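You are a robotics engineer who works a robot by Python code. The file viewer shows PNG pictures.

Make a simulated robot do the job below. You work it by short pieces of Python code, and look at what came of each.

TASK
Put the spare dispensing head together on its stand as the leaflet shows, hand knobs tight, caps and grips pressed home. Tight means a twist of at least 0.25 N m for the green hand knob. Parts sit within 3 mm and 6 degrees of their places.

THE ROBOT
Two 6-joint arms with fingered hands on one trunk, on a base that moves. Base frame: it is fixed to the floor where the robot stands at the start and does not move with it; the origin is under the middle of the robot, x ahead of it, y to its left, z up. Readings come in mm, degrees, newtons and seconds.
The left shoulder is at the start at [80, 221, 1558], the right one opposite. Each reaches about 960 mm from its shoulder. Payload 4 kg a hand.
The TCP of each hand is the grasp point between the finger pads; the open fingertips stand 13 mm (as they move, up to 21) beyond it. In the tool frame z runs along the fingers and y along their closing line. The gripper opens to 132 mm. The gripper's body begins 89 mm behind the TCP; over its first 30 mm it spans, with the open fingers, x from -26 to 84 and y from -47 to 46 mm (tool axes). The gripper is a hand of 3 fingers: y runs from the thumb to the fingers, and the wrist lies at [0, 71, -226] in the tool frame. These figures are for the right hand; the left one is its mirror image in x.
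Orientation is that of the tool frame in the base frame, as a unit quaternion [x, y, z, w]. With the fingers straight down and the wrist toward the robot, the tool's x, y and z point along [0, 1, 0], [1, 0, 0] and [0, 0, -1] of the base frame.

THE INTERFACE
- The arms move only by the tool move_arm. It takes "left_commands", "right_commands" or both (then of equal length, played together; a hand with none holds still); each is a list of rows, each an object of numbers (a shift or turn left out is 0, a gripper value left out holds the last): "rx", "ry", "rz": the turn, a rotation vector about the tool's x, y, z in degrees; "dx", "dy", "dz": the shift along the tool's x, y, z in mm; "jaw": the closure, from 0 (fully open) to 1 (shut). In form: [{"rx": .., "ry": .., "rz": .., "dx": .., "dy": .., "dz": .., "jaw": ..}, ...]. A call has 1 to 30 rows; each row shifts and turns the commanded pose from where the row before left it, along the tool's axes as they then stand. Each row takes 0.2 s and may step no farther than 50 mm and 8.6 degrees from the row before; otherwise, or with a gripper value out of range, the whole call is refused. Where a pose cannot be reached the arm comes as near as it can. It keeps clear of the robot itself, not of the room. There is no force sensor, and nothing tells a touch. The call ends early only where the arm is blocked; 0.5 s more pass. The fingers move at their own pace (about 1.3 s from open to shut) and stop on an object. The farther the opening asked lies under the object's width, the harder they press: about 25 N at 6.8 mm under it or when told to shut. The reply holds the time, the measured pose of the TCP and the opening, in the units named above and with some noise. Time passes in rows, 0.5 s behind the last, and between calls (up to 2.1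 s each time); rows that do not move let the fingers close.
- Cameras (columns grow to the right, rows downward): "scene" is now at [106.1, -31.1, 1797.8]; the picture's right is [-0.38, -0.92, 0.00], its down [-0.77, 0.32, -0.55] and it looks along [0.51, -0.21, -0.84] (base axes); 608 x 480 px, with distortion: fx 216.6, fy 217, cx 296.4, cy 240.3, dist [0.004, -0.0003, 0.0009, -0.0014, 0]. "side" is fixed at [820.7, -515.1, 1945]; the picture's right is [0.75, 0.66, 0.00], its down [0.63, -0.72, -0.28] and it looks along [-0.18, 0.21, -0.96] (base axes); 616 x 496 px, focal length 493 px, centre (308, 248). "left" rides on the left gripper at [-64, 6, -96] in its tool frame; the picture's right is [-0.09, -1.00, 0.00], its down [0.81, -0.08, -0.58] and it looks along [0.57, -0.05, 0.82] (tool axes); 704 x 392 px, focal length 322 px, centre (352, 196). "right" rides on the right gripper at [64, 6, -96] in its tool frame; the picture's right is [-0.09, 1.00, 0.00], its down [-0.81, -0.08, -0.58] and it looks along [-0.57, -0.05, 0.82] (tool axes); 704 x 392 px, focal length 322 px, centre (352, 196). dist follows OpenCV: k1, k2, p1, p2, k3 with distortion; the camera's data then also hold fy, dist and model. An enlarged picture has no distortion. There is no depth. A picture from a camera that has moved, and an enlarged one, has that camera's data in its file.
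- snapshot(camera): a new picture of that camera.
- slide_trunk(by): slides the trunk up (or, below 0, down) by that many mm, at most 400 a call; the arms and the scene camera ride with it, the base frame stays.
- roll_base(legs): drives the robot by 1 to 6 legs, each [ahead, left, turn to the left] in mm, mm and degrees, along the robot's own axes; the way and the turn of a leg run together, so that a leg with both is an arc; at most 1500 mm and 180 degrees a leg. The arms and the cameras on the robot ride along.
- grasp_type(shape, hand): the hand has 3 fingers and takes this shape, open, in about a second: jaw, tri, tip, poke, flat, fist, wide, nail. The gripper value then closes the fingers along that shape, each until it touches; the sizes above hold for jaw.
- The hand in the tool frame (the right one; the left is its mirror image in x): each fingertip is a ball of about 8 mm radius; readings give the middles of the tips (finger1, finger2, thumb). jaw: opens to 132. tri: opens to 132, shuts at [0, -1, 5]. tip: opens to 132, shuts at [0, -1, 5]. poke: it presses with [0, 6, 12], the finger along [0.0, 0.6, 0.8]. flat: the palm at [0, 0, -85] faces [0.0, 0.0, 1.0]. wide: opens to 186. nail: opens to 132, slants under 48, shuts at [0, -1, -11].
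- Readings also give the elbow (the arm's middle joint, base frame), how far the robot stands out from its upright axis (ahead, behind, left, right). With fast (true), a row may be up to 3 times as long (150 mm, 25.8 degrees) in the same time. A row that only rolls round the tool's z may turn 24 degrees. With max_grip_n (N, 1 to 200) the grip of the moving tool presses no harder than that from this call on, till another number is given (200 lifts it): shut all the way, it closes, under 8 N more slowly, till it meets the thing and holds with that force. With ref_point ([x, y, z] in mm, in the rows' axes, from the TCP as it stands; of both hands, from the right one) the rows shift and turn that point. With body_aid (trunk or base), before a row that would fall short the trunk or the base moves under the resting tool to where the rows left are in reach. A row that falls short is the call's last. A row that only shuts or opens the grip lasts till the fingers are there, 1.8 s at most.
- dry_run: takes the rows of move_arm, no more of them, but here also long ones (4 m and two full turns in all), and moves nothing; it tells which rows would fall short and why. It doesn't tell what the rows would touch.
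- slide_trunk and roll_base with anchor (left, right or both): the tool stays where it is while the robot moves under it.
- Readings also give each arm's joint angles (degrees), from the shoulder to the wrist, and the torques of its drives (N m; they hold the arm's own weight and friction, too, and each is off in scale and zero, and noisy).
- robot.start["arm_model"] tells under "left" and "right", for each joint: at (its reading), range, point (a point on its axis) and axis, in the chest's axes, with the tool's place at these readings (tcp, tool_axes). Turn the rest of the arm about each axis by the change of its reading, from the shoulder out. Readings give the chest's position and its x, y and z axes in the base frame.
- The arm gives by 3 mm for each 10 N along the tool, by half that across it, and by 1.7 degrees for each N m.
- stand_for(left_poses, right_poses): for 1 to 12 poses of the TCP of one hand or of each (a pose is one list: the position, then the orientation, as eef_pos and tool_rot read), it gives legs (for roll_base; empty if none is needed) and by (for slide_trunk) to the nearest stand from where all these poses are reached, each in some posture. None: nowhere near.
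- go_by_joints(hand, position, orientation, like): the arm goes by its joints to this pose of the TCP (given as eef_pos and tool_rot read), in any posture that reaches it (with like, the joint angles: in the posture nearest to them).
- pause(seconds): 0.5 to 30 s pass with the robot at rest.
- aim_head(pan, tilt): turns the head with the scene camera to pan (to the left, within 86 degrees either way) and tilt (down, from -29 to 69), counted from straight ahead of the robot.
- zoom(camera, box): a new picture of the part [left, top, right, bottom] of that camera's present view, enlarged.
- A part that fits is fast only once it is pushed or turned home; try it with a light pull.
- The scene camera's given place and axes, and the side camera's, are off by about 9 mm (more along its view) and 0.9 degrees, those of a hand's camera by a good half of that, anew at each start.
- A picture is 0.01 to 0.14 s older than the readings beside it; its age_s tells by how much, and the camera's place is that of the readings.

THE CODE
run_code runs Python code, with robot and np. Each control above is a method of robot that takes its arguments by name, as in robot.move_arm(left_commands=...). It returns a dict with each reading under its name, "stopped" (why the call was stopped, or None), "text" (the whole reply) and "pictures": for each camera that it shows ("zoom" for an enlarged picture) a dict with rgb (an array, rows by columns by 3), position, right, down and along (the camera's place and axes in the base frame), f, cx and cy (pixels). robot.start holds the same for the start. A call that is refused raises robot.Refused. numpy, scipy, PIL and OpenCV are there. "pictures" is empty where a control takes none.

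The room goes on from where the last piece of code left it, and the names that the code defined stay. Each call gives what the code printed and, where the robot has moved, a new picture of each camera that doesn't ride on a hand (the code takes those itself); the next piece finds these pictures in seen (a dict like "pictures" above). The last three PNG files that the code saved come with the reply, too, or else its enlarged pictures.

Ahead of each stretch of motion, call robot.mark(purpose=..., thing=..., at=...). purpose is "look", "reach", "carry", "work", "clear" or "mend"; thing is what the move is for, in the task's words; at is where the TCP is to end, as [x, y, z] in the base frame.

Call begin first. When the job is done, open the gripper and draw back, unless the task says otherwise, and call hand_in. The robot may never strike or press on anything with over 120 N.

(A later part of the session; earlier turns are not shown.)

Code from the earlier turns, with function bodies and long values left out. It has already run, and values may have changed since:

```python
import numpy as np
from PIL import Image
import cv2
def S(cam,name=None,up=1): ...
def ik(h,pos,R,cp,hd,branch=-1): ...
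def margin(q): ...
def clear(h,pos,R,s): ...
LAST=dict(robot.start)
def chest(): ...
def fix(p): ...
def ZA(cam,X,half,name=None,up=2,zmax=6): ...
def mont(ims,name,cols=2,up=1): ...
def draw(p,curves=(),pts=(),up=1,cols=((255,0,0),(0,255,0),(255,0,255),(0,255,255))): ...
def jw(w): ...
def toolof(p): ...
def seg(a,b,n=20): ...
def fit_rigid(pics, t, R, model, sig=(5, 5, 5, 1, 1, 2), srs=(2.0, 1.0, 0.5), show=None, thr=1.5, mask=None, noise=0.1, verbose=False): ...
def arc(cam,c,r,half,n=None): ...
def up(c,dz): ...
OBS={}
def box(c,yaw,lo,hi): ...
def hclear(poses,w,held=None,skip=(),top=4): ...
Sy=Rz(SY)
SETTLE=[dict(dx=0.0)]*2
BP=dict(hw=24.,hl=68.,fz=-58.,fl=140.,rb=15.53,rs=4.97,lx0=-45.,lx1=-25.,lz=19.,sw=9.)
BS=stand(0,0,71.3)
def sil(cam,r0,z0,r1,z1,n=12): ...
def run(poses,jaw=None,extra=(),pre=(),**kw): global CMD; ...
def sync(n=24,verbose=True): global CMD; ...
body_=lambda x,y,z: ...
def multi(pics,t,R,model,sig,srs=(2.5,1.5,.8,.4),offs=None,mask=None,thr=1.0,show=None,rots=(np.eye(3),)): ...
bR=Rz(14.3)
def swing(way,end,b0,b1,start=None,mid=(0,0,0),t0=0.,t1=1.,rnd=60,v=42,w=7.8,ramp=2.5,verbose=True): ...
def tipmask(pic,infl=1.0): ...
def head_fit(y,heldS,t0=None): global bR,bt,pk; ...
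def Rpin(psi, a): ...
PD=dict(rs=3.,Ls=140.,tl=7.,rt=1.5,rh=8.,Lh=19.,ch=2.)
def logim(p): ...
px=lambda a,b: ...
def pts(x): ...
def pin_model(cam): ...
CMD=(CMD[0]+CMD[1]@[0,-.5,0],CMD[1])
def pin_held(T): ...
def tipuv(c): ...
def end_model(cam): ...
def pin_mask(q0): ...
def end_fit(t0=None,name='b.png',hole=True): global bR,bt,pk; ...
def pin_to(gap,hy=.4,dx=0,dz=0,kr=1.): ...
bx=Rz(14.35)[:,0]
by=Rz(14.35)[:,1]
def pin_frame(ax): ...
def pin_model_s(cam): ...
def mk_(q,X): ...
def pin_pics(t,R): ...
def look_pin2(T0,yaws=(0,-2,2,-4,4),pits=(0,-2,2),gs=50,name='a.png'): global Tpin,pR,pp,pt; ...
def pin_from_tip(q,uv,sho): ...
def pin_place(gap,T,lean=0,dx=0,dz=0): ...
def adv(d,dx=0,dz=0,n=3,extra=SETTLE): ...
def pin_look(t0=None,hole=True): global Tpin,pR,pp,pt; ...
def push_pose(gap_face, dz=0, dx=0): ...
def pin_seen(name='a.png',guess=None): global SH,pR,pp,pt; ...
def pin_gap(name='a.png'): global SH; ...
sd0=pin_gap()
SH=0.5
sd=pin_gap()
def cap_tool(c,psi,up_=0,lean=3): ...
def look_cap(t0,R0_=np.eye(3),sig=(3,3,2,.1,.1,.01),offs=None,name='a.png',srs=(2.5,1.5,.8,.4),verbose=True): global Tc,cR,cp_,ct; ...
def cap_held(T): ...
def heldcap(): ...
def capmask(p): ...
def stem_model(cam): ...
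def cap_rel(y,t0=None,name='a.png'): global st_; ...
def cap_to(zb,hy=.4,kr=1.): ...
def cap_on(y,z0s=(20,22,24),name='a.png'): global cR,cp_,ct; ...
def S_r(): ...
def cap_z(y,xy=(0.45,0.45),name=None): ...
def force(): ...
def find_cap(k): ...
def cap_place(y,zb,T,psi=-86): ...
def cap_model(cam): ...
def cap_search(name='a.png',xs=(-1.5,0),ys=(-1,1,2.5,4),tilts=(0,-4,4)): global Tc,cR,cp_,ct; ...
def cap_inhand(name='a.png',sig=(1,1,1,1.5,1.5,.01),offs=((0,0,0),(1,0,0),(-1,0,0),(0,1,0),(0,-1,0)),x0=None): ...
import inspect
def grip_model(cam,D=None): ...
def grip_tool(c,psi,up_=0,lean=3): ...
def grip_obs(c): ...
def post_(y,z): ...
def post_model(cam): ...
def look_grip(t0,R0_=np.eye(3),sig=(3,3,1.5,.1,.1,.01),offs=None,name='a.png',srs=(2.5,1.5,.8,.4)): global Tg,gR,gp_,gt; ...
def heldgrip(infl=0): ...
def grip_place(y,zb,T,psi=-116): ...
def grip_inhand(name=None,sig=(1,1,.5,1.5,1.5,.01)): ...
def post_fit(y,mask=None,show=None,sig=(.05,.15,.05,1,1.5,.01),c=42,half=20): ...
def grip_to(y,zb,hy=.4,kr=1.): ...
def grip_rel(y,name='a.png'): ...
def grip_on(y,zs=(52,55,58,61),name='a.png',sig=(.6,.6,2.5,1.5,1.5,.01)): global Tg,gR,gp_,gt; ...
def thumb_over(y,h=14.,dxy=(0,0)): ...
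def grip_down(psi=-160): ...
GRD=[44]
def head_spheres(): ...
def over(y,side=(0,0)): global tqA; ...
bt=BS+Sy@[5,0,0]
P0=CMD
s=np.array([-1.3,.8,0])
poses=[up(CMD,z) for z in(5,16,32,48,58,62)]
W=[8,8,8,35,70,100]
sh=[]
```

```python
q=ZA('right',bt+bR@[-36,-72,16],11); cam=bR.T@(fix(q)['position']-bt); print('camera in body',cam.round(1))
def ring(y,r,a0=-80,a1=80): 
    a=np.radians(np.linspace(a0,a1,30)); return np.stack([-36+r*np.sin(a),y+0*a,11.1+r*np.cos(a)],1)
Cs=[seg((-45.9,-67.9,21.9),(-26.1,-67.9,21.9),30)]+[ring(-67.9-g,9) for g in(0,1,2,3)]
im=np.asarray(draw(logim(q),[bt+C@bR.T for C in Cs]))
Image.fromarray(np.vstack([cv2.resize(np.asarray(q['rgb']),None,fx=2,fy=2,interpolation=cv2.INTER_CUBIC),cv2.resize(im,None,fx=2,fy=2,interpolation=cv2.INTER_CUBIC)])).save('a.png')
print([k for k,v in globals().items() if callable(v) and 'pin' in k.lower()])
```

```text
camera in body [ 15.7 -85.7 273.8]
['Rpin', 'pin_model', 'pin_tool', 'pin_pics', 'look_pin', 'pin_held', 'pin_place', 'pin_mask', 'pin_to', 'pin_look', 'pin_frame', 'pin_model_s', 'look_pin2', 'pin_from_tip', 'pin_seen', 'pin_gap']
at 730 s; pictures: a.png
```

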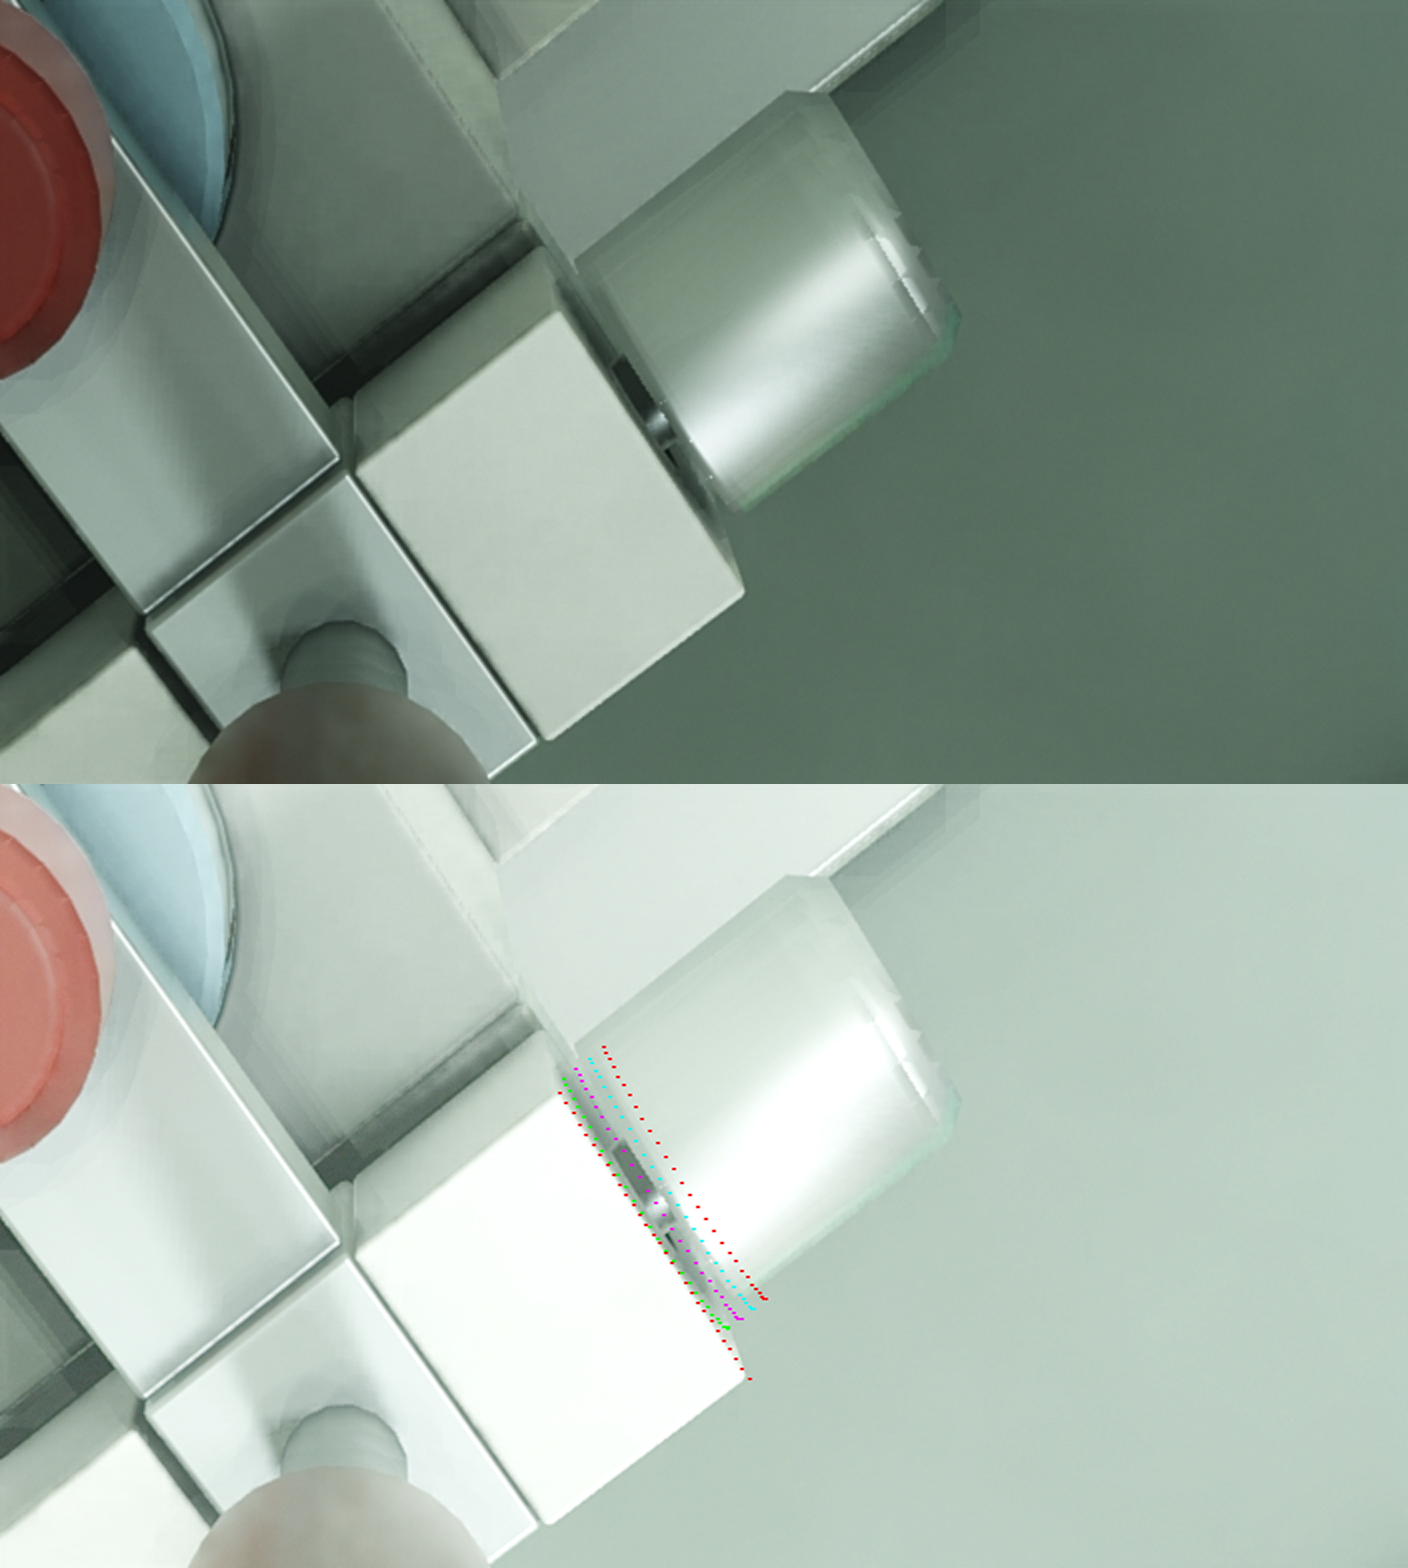

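```python
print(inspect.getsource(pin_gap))
import linecache,re
srcs=[(k,''.join(v[2])) for k,v in linecache.cache.items() if isinstance(v,tuple) and len(v)>2 and 'pin_gap' in ''.join(v[2])]
for k,s in srcs: print('-----',k); print(s[:1500])
pics=[(k,np.round(bR.T@(np.array(v['position'])-bt)),round(v['f'])) for k,v in globals().items() if isinstance(v,dict) and 'rgb' in v and 'position' in v]
print(pics)
```

```text
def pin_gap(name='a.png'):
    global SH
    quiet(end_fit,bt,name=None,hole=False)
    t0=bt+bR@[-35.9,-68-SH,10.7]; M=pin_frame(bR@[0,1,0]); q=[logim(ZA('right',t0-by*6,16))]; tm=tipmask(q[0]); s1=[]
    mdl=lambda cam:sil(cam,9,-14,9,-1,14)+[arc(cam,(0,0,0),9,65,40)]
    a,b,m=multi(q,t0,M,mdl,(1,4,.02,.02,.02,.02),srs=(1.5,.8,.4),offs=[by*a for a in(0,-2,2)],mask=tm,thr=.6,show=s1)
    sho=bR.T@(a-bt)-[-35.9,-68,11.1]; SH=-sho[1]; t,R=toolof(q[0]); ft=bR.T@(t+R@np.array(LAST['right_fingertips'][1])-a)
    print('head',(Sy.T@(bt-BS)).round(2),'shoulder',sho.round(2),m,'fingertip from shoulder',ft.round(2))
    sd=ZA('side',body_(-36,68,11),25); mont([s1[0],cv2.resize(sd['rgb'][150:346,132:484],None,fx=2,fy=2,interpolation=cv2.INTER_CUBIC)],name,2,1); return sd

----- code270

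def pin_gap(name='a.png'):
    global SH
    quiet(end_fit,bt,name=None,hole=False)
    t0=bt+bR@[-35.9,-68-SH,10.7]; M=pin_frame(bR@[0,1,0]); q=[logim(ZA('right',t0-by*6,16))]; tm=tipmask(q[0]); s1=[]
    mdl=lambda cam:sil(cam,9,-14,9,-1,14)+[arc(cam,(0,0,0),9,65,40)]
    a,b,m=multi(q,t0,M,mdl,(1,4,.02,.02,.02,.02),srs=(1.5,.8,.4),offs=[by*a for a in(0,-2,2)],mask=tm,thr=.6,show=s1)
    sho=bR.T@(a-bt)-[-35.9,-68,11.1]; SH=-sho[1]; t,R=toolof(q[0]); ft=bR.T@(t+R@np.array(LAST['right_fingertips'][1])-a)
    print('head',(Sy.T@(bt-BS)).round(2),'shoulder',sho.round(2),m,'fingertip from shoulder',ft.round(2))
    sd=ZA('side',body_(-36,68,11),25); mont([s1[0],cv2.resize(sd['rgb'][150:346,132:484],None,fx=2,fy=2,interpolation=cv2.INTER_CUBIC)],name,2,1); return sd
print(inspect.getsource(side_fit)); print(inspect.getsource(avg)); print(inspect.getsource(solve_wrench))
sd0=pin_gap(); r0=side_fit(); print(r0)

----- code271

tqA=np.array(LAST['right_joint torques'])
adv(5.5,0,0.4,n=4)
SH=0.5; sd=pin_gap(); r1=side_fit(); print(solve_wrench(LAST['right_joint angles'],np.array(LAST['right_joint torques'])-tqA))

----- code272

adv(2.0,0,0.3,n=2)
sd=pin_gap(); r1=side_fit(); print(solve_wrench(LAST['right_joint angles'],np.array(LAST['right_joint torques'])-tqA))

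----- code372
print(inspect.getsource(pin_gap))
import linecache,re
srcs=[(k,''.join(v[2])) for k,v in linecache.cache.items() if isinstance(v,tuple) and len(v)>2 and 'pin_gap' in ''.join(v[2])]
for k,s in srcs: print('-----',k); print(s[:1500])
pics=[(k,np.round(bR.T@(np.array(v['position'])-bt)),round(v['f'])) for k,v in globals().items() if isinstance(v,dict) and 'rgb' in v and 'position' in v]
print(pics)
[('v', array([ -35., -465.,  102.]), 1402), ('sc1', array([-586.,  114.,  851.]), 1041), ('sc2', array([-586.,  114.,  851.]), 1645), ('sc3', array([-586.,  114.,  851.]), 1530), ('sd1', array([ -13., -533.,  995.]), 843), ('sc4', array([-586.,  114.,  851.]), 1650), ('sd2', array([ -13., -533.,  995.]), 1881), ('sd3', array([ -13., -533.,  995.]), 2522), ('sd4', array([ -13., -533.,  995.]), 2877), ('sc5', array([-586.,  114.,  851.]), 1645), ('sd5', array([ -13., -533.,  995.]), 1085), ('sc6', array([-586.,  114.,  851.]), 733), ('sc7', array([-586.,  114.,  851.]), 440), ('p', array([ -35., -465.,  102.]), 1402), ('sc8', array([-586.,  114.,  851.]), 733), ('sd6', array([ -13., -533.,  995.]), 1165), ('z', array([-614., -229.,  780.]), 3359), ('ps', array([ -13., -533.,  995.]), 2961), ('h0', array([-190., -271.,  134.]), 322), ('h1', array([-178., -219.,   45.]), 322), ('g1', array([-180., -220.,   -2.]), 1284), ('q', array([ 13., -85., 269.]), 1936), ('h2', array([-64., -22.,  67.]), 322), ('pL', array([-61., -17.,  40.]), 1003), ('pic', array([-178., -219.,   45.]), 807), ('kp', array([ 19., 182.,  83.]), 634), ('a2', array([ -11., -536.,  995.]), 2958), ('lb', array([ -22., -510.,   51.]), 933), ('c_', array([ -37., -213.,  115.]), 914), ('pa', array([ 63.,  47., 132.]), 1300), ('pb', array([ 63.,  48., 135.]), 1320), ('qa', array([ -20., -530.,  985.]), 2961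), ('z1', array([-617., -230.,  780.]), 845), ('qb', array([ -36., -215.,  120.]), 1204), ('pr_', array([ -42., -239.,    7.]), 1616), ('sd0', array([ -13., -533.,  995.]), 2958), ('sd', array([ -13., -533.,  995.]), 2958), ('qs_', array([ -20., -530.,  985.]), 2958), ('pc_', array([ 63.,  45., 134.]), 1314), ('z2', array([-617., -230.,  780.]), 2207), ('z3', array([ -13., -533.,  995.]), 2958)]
at 730 s; pictures: none, as the robot has not moved
```

```python
print('gap when pushed home',SH)
now=ZA('side',body_(-36,68,11),25)
cr=lambda p:cv2.resize(np.asarray(p['rgb'])[150:346,132:484],None,fx=2,fy=2,interpolation=cv2.INTER_CUBIC)
mont([cr(sd0),cr(sd),cr(now),cv2.resize(np.asarray(ZA('scene',bt+bR@[-36,0,11],60)['rgb'])[60:420],(704,392))],'a.png',2,1)
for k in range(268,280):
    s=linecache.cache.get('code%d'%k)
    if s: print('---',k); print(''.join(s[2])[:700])
```

```text
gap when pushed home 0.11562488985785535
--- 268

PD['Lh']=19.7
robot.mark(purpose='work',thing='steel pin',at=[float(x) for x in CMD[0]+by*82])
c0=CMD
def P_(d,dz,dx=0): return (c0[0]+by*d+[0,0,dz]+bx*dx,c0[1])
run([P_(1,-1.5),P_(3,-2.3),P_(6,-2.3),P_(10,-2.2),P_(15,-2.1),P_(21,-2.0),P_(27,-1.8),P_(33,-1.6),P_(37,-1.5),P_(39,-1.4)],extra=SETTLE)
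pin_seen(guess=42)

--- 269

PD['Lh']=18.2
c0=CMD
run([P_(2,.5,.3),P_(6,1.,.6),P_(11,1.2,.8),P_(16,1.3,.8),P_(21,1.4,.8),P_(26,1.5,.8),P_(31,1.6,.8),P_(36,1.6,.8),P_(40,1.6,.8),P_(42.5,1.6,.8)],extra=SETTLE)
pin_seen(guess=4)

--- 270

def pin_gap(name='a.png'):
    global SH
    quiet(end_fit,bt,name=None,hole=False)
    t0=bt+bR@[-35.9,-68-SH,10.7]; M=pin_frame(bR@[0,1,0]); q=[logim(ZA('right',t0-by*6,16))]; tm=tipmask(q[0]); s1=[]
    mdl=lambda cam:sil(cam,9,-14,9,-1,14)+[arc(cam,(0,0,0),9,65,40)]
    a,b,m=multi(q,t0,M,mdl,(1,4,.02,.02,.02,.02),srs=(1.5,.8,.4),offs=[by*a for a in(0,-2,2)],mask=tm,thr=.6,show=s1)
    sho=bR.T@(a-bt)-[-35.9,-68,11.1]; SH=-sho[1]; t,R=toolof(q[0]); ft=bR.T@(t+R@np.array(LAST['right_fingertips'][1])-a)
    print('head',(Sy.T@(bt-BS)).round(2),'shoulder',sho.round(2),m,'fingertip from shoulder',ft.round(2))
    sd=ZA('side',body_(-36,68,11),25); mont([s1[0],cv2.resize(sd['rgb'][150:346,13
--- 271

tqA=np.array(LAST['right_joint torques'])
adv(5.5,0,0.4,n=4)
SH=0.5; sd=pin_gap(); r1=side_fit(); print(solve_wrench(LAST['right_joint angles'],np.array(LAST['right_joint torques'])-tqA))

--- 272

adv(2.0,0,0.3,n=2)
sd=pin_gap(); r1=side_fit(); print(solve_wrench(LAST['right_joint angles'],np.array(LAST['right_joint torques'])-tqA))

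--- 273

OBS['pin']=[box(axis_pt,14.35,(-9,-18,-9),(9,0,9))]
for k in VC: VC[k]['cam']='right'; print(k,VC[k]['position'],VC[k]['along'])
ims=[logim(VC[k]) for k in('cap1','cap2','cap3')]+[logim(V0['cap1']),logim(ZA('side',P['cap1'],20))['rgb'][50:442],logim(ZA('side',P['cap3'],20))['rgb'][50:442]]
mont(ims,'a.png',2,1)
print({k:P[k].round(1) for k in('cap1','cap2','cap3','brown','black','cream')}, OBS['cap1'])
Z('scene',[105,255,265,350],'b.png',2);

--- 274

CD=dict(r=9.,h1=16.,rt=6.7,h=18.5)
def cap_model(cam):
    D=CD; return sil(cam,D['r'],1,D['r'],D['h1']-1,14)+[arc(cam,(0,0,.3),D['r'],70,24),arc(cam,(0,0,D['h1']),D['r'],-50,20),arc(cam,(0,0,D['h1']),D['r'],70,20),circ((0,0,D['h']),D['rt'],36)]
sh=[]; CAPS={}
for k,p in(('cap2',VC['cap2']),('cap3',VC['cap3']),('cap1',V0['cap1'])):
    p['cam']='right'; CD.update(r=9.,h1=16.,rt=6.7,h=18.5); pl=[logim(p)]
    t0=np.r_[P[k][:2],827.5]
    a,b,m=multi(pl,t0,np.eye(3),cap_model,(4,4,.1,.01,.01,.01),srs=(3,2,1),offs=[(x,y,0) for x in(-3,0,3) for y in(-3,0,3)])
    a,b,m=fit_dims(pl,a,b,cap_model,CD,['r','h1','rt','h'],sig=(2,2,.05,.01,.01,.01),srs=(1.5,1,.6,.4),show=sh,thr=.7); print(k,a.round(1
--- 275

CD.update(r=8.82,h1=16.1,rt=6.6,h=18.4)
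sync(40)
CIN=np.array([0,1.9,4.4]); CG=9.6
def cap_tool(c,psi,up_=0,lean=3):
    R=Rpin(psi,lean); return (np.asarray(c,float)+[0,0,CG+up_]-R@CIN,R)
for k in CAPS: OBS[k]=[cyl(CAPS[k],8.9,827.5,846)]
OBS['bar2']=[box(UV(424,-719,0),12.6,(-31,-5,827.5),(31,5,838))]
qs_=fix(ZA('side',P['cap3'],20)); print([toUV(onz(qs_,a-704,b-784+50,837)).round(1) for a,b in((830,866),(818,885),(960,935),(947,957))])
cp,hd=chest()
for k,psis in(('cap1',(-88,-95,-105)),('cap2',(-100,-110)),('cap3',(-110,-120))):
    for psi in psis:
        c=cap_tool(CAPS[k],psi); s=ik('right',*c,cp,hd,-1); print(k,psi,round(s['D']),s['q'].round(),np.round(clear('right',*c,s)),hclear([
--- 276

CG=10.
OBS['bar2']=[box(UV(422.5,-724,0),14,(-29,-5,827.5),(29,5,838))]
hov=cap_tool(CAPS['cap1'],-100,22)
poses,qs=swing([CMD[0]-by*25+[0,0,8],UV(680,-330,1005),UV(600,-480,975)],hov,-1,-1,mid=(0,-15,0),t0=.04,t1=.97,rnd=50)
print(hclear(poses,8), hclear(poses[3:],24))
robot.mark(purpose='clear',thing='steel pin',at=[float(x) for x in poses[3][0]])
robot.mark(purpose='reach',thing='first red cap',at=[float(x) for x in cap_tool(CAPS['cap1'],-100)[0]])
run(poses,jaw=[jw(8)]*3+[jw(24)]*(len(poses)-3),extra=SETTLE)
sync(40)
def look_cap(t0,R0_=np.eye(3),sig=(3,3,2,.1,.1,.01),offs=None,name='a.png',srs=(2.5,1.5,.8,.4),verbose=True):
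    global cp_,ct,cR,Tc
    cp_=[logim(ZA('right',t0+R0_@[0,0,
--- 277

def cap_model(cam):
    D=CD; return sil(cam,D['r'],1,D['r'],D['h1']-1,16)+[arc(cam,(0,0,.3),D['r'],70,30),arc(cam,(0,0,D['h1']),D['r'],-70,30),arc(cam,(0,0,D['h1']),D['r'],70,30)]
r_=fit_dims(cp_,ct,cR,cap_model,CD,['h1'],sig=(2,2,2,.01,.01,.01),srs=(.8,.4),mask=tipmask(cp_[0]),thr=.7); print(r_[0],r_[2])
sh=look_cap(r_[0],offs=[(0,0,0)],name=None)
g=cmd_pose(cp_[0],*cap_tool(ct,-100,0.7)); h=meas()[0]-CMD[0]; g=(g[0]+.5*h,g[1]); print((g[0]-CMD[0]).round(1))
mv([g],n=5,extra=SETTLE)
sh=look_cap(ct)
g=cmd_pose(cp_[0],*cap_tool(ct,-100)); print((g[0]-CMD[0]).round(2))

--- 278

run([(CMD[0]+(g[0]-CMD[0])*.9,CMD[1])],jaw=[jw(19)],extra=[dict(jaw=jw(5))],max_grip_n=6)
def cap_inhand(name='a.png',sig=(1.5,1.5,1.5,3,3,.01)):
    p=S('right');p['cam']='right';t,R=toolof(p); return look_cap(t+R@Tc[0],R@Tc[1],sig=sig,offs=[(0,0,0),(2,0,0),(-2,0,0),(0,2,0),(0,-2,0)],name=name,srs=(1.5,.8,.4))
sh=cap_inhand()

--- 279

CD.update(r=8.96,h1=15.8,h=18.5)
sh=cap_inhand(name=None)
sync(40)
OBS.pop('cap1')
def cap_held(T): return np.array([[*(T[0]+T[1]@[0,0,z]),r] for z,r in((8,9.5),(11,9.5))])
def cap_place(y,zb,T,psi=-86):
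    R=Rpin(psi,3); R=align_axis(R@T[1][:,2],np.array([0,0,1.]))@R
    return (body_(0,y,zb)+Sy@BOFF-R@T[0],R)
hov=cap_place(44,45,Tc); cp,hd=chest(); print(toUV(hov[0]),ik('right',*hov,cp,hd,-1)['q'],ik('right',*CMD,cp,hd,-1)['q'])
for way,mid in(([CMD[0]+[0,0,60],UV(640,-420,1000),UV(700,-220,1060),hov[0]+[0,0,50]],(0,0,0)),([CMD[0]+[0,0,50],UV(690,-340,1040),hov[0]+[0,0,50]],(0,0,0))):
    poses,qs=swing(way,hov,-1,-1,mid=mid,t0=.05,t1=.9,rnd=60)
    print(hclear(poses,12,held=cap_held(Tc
at 730 s; pictures: a.png
```

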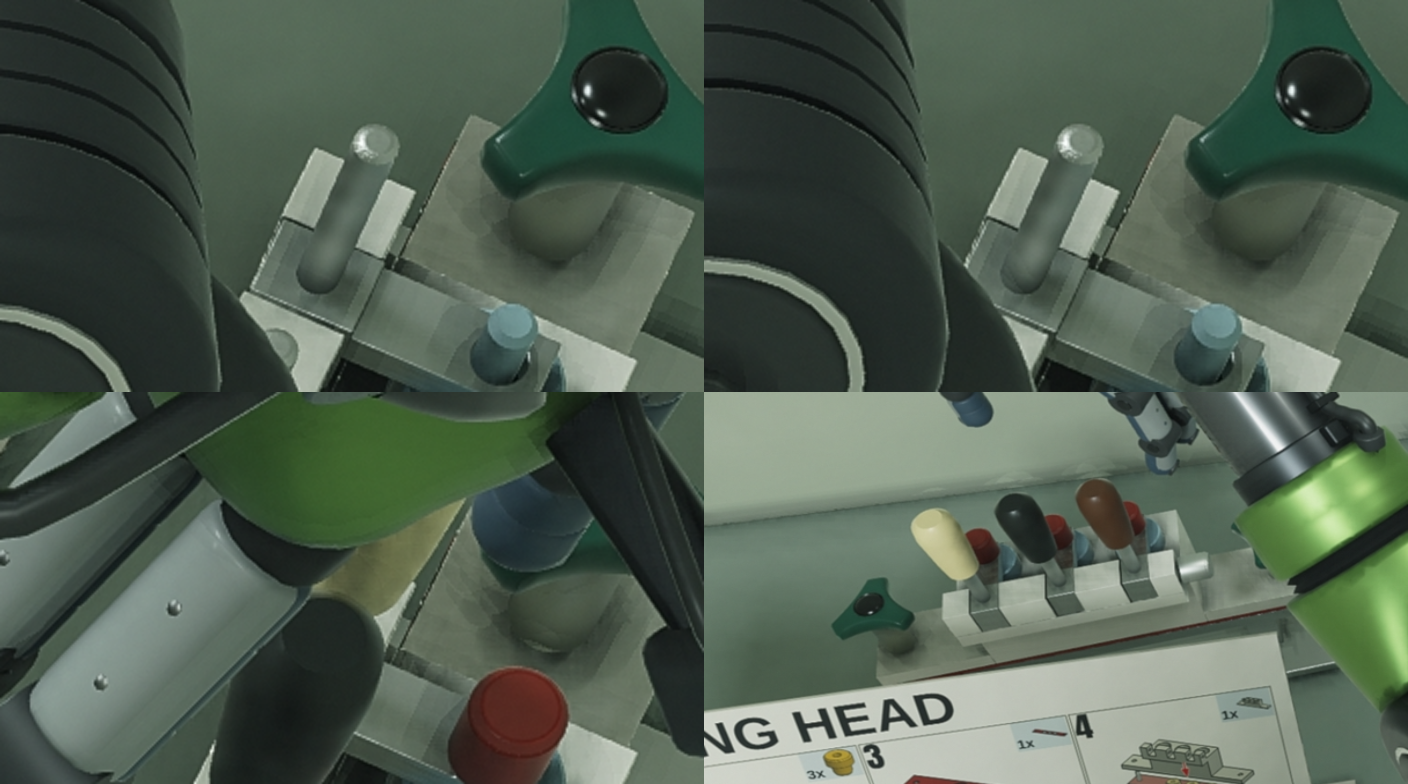

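```python
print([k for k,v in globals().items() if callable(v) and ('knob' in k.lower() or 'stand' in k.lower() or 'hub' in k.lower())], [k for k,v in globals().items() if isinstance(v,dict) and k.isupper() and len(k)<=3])
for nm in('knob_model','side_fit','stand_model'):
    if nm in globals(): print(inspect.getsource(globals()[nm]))
for k in('KD','KP','SD','SP'):
    if k in globals() and isinstance(globals()[k],dict) and 'rgb' not in globals()[k]: print(k,globals()[k])
mont([logim(ZA('right',bt+bR@[0,122,-45],30))['rgb'],ZA('side',bt+bR@[0,-122,-55],30)['rgb'][52:444]],'a.png',2,1)
```

```text
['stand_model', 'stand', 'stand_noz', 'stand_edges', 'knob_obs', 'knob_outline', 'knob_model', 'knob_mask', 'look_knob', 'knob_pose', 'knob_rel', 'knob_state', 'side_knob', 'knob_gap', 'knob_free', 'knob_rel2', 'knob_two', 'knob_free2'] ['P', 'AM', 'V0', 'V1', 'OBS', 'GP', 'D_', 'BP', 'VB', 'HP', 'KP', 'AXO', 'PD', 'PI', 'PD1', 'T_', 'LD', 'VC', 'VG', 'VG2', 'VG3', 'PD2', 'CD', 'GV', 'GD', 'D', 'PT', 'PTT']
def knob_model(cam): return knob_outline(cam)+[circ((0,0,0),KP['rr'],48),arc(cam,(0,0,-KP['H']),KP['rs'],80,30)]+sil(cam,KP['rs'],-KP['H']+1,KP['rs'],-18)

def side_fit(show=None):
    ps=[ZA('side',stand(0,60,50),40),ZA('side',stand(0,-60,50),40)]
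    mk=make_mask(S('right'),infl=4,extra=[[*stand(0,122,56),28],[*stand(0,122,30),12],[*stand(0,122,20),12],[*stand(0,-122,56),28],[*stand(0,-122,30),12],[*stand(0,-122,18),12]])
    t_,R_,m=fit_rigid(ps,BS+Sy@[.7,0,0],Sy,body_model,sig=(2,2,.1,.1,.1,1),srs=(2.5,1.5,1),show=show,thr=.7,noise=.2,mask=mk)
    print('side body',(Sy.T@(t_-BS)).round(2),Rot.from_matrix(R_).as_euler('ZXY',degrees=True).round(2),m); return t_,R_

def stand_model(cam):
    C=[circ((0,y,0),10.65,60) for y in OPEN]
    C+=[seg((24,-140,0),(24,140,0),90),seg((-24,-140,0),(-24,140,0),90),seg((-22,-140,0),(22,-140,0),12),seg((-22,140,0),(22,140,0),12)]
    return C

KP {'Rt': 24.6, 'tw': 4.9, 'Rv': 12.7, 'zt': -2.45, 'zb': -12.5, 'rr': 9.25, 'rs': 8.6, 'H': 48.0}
at 730 s; pictures: a.png
```

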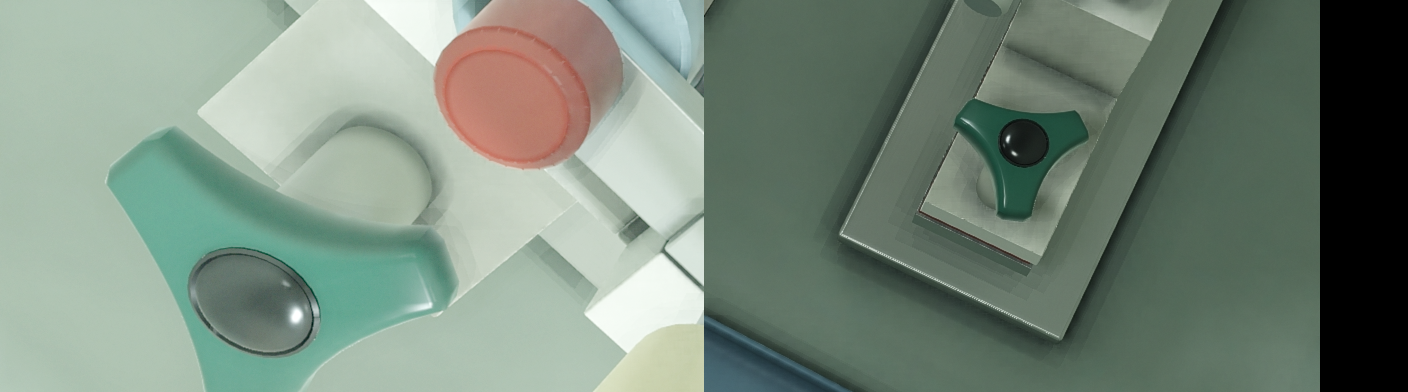

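```python
q=[logim(ZA('right',bt+bR@[0,120,-56],24))]; sh=[]
fl=lambda cam:[seg((23.95,100,-58),(23.95,136,-58),30),seg((22,137.9,-58),(8,137.9,-58),14),seg((-23.95,100,-58),(-23.95,125,-58),20)]
a,b,m=fit_rigid(q,bt,bR,fl,(2,2,.01,.01,.01,.01),srs=(2,1,.5),thr=.5,show=sh); print('flange',(bR.T@(a-bt)).round(2),m)
hub=lambda cam:[arc(cam,(0,0,0),8.6,80,40)]+sil(cam,8.6,1,8.6,10,10)
a2,b2,m2=fit_rigid(q,a+bR@[0,122,-58],bR,hub,(2,2,.01,.01,.01,.01),srs=(2,1,.5),thr=.4,show=sh); print('hub in flange',(bR.T@(a2-a)-[0,122,-58]).round(2),m2)
mont(sh,'a.png',2,1)
```

```text
flange [-0.03  0.51  0.  ] (64, 0.042, 0.75)
hub in flange [-0.56  0.32  0.  ] (52, 0.129, 0.63)
at 730 s; pictures: a.png
```

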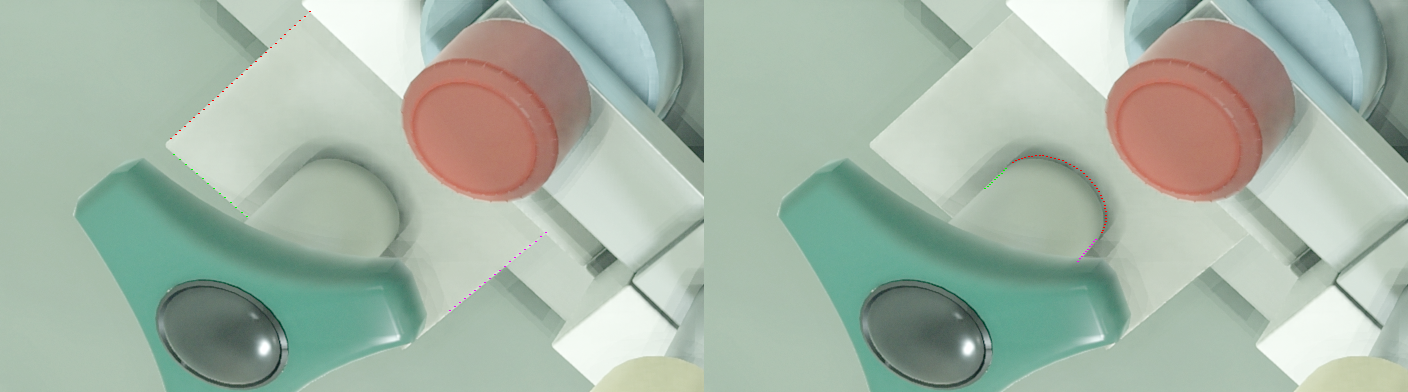

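```python
print(OBS['pin'],OBS['knobR'])
OBS['pin']=[box(post_(-69.4,11.1),14.35,(-9,-18.2,-9),(9,0,9))]
cp,hd=chest()
def push_pose(psi,a,gap,z=13.):
    R=Rpin(psi,-a); th=np.array([0,-8.5,3.8])
    return (post_(-87.6-9-gap,z)-R@th,R)
for psi in(-86,-100,-110):
    for a in(15,25,35):
        c=push_pose(psi,a,0); r=ik('right',*c,cp,hd,-1)
        print(psi,a,r['q'].round(),round(margin(r['q'])),np.round(clear('right',*c,r)),hclear([c],0,top=4))
```

```text
[('b', array([683.99715147, -76.98769584, 960.53034305]), array([[ 0.96879982, -0.24784454,  0.        ],
       [ 0.24784454,  0.96879982,  0.        ],
       [ 0.        ,  0.        ,  1.        ]]), array([ -9., -18.,  -9.]), array([9., 0., 9.]))] [('c', array([ 728.307933  , -118.96614333]), 13, np.float64(923.8377082321435), np.float64(939.8377082321435)), ('c', array([ 728.307933  , -118.96614333]), 9, np.float64(889.8377082321435), np.float64(939.8377082321435)), ('b', array([ 728.307933  , -118.96614333,  939.83770823]), array([[ 0.52991926,  0.8480481 ,  0.        ],
       [-0.8480481 ,  0.52991926, -0.        ],
       [-0.        ,  0.        ,  1.        ]]), array([  0.,  -7., -16.]), array([25.5,  7. , -2. ])), ('b', array([ 728.307933  , -118.96614333,  939.83770823]), array([[ 0.46947156, -0.88294759,  0.        ],
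       [ 0.88294759,  0.46947156,  0.        ],
       [ 0.        ,  0.        ,  1.        ]]), array([  0.,  -7., -16.]), array([25.5,  7. , -2. ])), ('b', array([ 728.307933  , -118.96614333,  939.83770823]), array([[-0.99939083,  0.0348995 ,  0.        ],
       [-0.0348995 , -0.99939083,  0.        ],
       [ 0.        ,  0.        ,  1.        ]]), array([  0.,  -7., -16.]), array([25.5,  7. , -2. ]))]
-86 15 [ 23.  18.  81.  53. -84. 106.] 31 [ 92. 106.] [('pin', -2.5), ('gR', 6.1), ('knobR', 8.9), ('lR', 11.5)]
-86 25 [ 27.  17.  78.  64. -83.  99.] 32 [ 99. 104.] [('pin', -0.7), ('knobR', 6.6), ('gR', 15.4), ('body', 17.1)]
-86 35 [ 30.  17.  74.  75. -83.  92.] 32 [104. 103.] [('pin', 0.4), ('knobR', 4.0), ('body', 19.1), ('gR', 24.5)]
-100 15 [ 22.  13.  88.  48. -73. 117.] 42 [ 84. 116.] [('pin', -2.5), ('gR', 7.3), ('knobR', 8.9), ('lR', 13.0)]
-100 25 [ 25.  11.  87.  60. -70. 109.] 45 [ 83. 119.] [('pin', -0.6), ('knobR', 6.5), ('gR', 16.0), ('body', 17.1)]
-100 35 [ 29.   9.  84.  73. -69.  99.] 46 [ 85. 122.] [('pin', 0.4), ('knobR', 4.1), ('body', 19.0), ('gR', 24.6)]
-110 15 [ 20.  10.  92.  42. -66. 127.] 45 [ 72. 126.] [('pin', -2.3), ('knobR', 9.2), ('gR', 9.4), ('body', 14.5)]
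-110 25 [ 23.   7.  92.  55. -61. 117.] 54 [ 68. 132.] [('pin', -0.6), ('knobR', 6.7), ('gR', 16.9), ('body', 17.2)]
-110 35 [ 26.   4.  90.  69. -57. 105.] 57 [ 68. 137.] [('pin', 0.3), ('knobR', 4.5), ('body', 19.0), ('gR', 24.8)]
at 730 s; pictures: none, as the robot has not moved
```

```python
end=push_pose(-92,25,9)
poses,qs=swing([end[0]-by*14+[0,0,135],end[0]-by*8+[0,0,40]],end,-1,-1,t0=0,t1=.7,rnd=40,v=30,ramp=3)
n=len(poses); W=np.interp(np.arange(n),[0,4,n],[70,0,0]); Wreal=np.interp(np.arange(n),[0,1,6,n],[98,98,0,0])
print(hclear(poses,Wreal,top=5),hclear(poses,W,top=3)); print(np.array([Sy.T@(p[0]-BS) for p in poses]).round())
hc=hclear(poses,Wreal)
if hc[0][1]>4:
    robot.mark(purpose='mend',thing='steel pin that crept 1.4 mm out of its seat',at=[float(v) for v in push_pose(-92,25,-2)[0]])
    run(poses,jaw=[jw(w) for w in W],extra=SETTLE,max_grip_n=25); sync(40)
    mont([S('right'),ZA('side',post_(-85,11),30)['rgb'][52:444]],'a.png',2,1)
```

```text
rows 12 margin 18 board,wall [ 85. 110.] max dq [4. 4. 5. 8. 3. 9.] J6 near 0 [-78.3 -78.3] qmax 107.0
[('knobR', 6.5), ('pin', 7.8), ('gR', 24.2), ('body', 25.8), ('lR', 29.9)] [('knobR', 6.5), ('pin', 7.8), ('gR', 24.2)]
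[[ -38.  -58.  171.]
 [ -37.  -69.  168.]
 [ -36.  -86.  162.]
 [ -35. -103.  155.]
 [ -34. -116.  144.]
 [ -33. -124.  128.]
 [ -33. -125.  106.]
 [ -33. -124.   79.]
 [ -33. -121.   53.]
 [ -33. -117.   31.]
 [ -33. -115.   18.]
 [ -33. -114.   13.]]
rows 14 {'D': 589, 'm': 18, 'b': 85, 'w': 110, 'dq': 9, 'q6': -94}
t 733.6 tcp [ 695.7 -118.9  961.3] uv [ 664.6 -237.7  961.3] psi -91.99 zaxis [-0.0586  0.4187 -0.9063] w 0.2 tips [[12.2, 3.4, 3.5], [-12.2, 3.0, 3.2], [0.6, -0.2, 1.4]] 
 q [27.7, 13.7, 0.0, 83.6, 62.7, -78.8, 103.6] tq [0.21, 17.69, -0.13, 10.3, 0.47, 0.26, -0.01] chest z 1486.7
 off [1.5 0.4 1. ] [ 0.01 -0.01  0.01]
sync n 40 rms 0.98 drift [-0.01 -0.38 -0.22] [-0.06  0.02  0.12] meas-cmd [ 1.48  0.76  1.23  0.07 -0.03 -0.11]
at 734 s; pictures: scene, side, a.png
```

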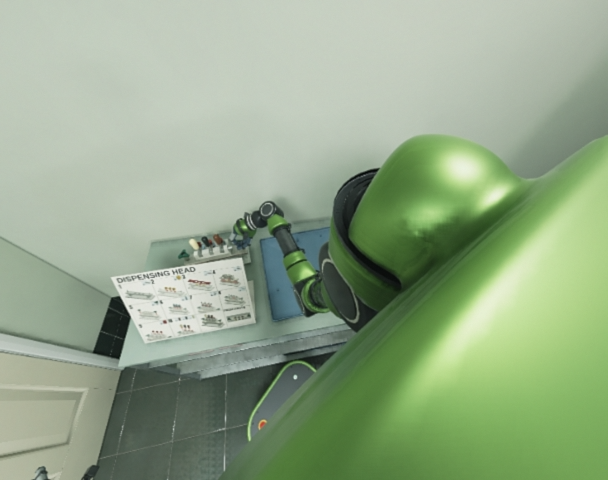

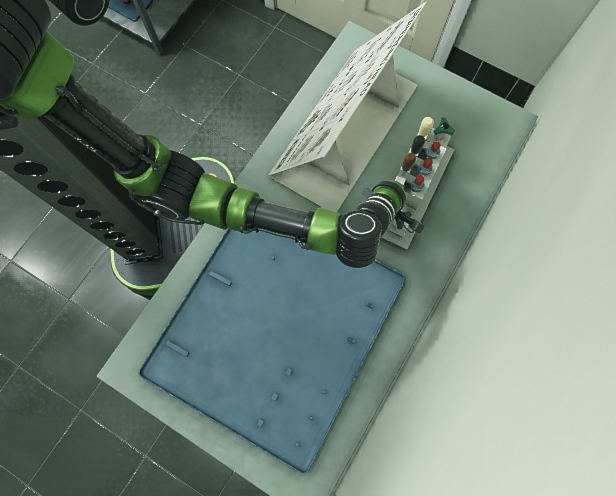

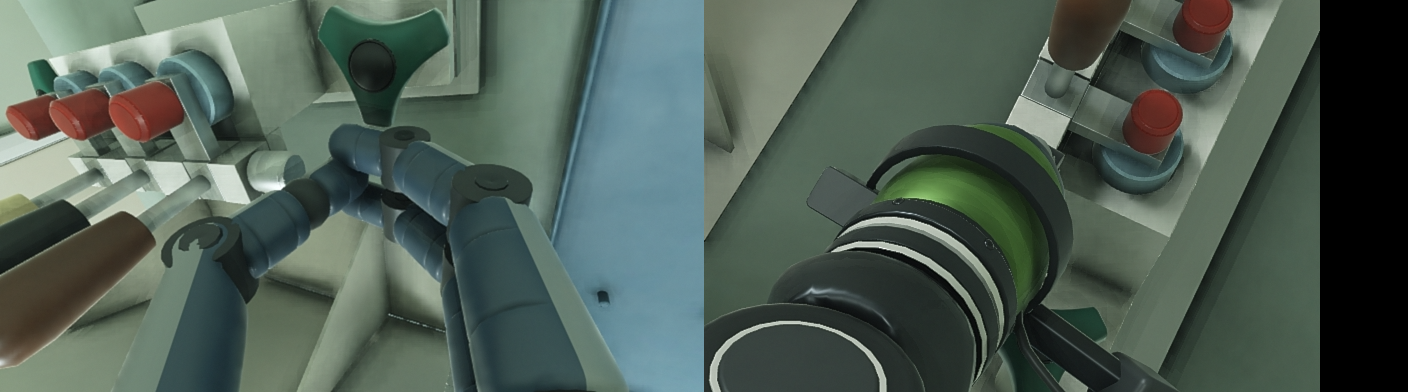

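```python
def lug_model(cam):
    C=[seg((-44,-67.9,21.9),(-28,-67.9,21.9),20),seg((-26.1,-66,21.9),(-26.1,-54,21.9),16),seg((-45.9,-66,21.9),(-45.9,-54,21.9),16),seg((-26.1,-67.9,20),(-26.1,-67.9,3),18),seg((-22,-67.9,0),(22,-67.9,0),40),seg((23.95,-66,0),(23.95,0,0),40)]
    C+=[seg((-26.1,-34,21.9),(-26.1,-10,21.9),16),seg((-44,-35.4,21.9),(-28,-35.4,21.9),16)]
    return C
def pin_now(name='a.png',g0=1.):
    global bt
    q=[logim(ZA('right',bt+bR@[-34,-68,12],20)),logim(ZA('right',bt+bR@[0,-50,4],26))]; tm=tipmask(q[0]); sh=[]
    bt,b,m=multi(q,bt,bR,lug_model,(2,2,1,.05,.05,.05),srs=(2,1,.5),mask=tm,thr=.6,show=sh,offs=[(0,0,0),(1.5,0,0),(-1.5,0,0),(0,1.5,0),(0,-1.5,0)])
    M=pin_frame(bR@[0,1,0]); mdl=lambda cam:sil(cam,9,-15,9,-1,14)+[arc(cam,(0,0,0),9,80,40)]
    s1=[]; a,b,m2=multi(q[:1],bt+bR@[-35.9,-67.9-g0,10.8],M,mdl,(.3,2,.1,.02,.02,.02),srs=(1.2,.6,.3),offs=[by*a for a in(0,-1,1)],mask=tm,thr=.5,show=s1)
    print('head',(Sy.T@(bt-BS)).round(2),m,'shoulder',(bR.T@(a-bt)-[-35.9,-67.9,10.8]).round(2),m2)
    t,R=toolof(q[0]); print('thumb',(bR.T@(t+R@np.array(LAST['right_fingertips'][2])-bt)).round(1))
    mont(sh+s1+[q[0]],name,2,1); return q[0]
qA=pin_now()
```

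```text
head [3.9  0.97 1.02] (135, 0.038, 0.82) shoulder [ 0.74 -1.76 -0.1 ] (47, 0.026, 1.0)
thumb [ -35.  -111.8   11. ]
at 734 s; pictures: a.png
```

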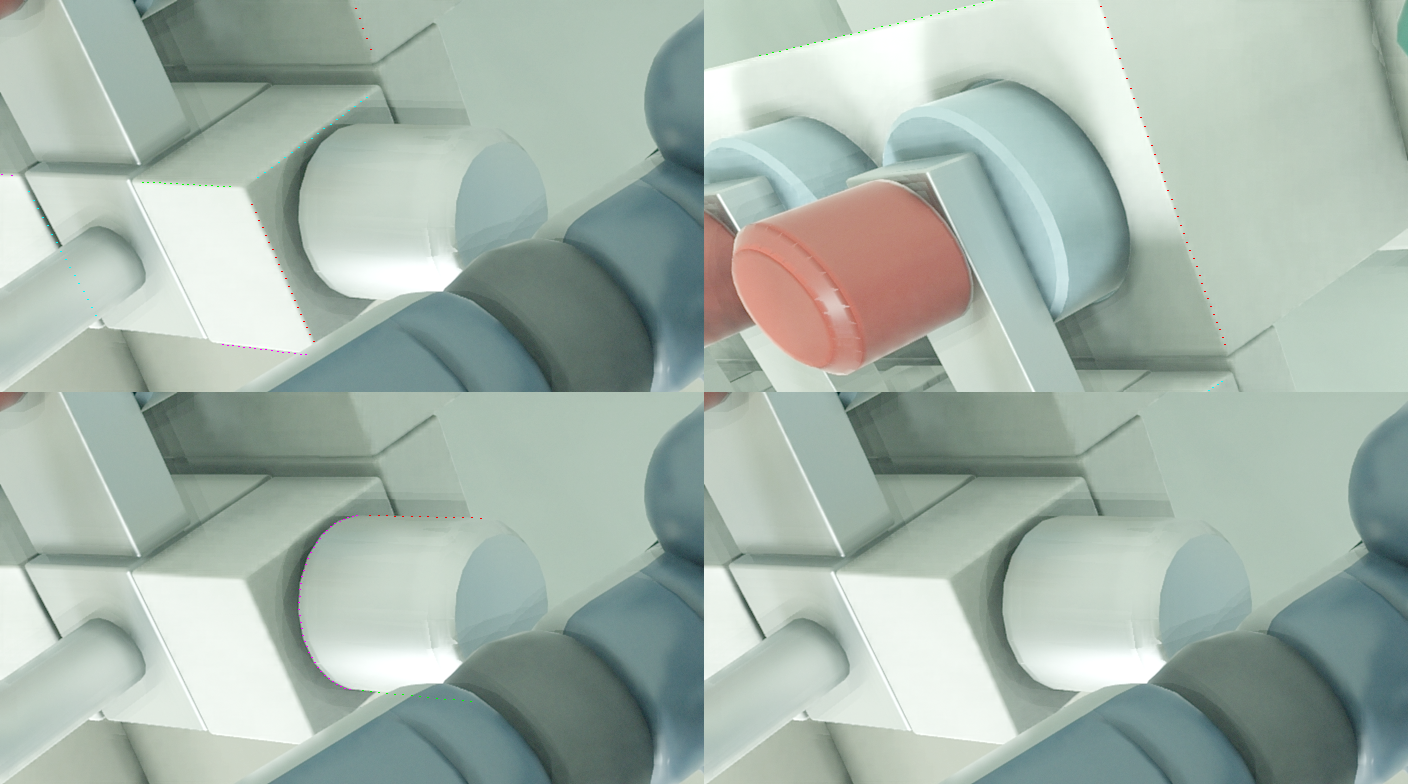

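```python
tqA=np.array(LAST['right_joint torques']); c0=CMD
run([(c0[0]+by*d+[0,0,z]+bx*x,c0[1]) for d,z,x in((3,1.5,0),(8,2.8,-.3),(12,3,-.3),(14.5,3,-.3),(16,3,-.3))],extra=SETTLE); print('F',(Sy.T@force()).round(1))
qB=pin_now(g0=.5)
```

```text
rows 7 {'D': 591, 'm': 37, 'b': 91, 'w': 110, 'dq': 1, 'q6': -78}
t 735.2 tcp [ 689.4 -104.8  963.1] uv [ 660.8 -222.7  963.1] psi -91.99 zaxis [-0.0586  0.4187 -0.9063] w 0.2 tips [[12.6, 2.6, 2.9], [-12.2, 2.7, 2.0], [0.3, 1.1, 0.9]] 
 q [25.9, 14.0, 0.0, 83.6, 62.2, -77.3, 104.7] tq [0.03, 17.63, -0.13, 10.3, 0.47, 0.3, -0.02] chest z 1486.7
 off [-0.6 -0.6  0. ] [ 0.07 -0.03 -0.11]
F [ 0.1 -0.2  0.4]
head [ 4.91 -0.01  1.21] (124, 0.028, 0.89) shoulder [ 0.65 -1.67 -0.06] (39, 0.025, 1.0)
thumb [-37.  -98.2  12.9]
at 735 s; pictures: scene, side, a.png
```

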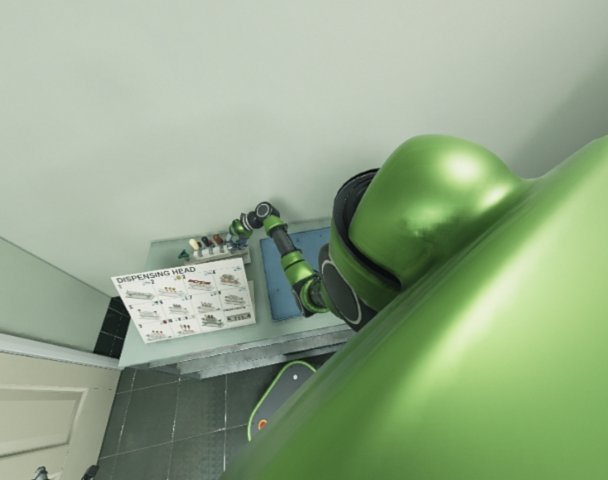

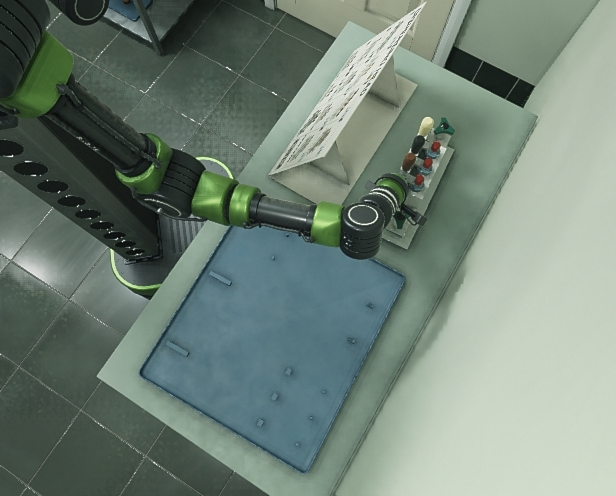

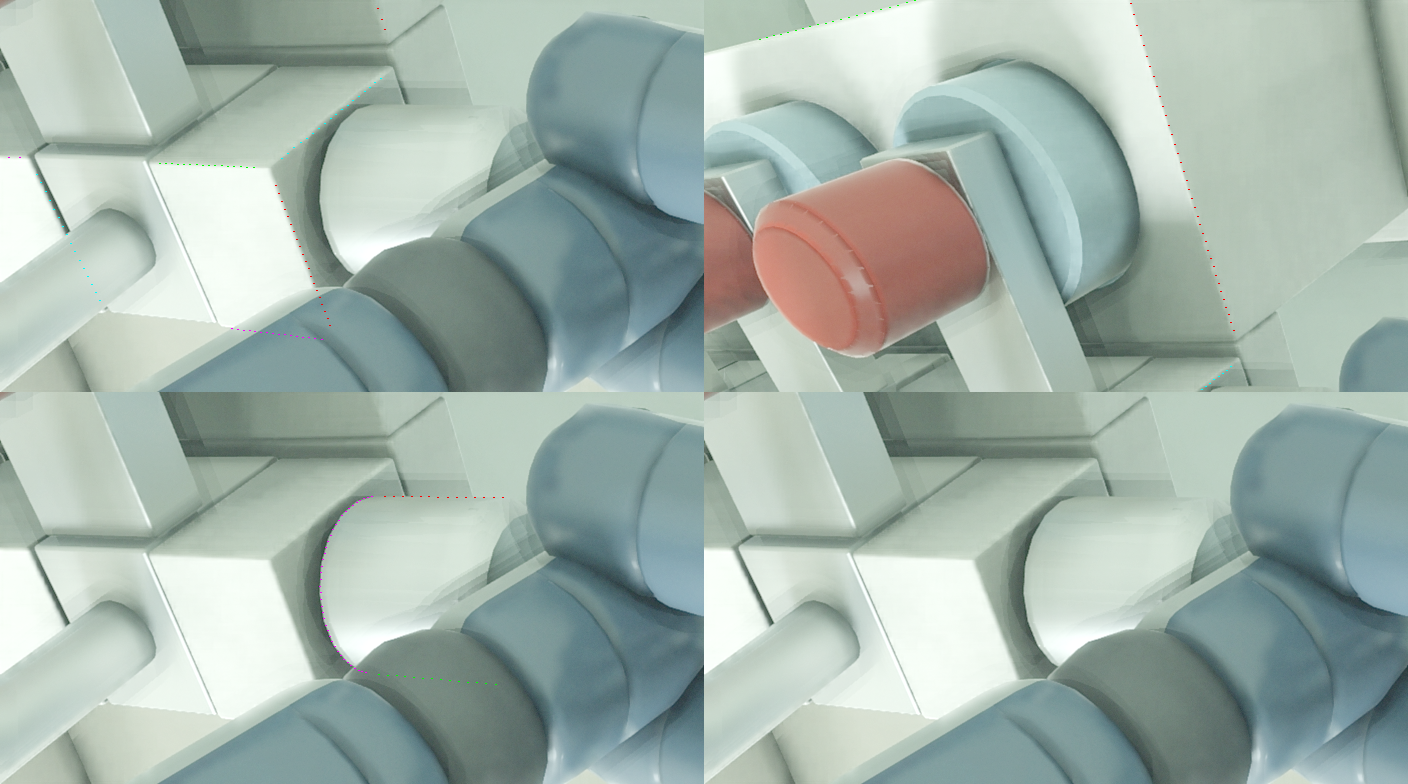

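```python
c0=CMD
run([(c0[0]+by*d+bx*x,c0[1]) for d,x in((2,.3),(3.8,.5),(5,.5))],extra=SETTLE); print('F',(Sy.T@force()).round(1))
qB=pin_now(g0=.5)
```

```text
rows 5 {'D': 592, 'm': 38, 'b': 91, 'w': 111, 'dq': 0, 'q6': -77}
t 736.3 tcp [ 688.5 -100.8  963.1] uv [ 660.6 -218.6  963.1] psi -91.99 zaxis [-0.0586  0.4187 -0.9063] w 0.2 tips [[12.6, 2.6, 2.9], [-12.2, 2.7, 2.0], [0.1, 1.2, -0.3]] 
 q [25.4, 14.1, 0.0, 83.4, 62.1, -76.8, 104.9] tq [-1.77, 19.3, -0.14, 9.9, 0.81, 0.44, -0.03] chest z 1485.5
 off [-0.7 -1.5  0. ] [ 0.07 -0.03 -0.11]
F [-0.3 -2.9  3. ]
head [4.58 0.07 1.71] (125, 0.038, 0.9) shoulder [ 0.76 -0.37 -0.06] (32, 0.032, 1.0)
thumb [-36.7 -95.5  14.5]
at 736 s; pictures: scene, side, a.png
```

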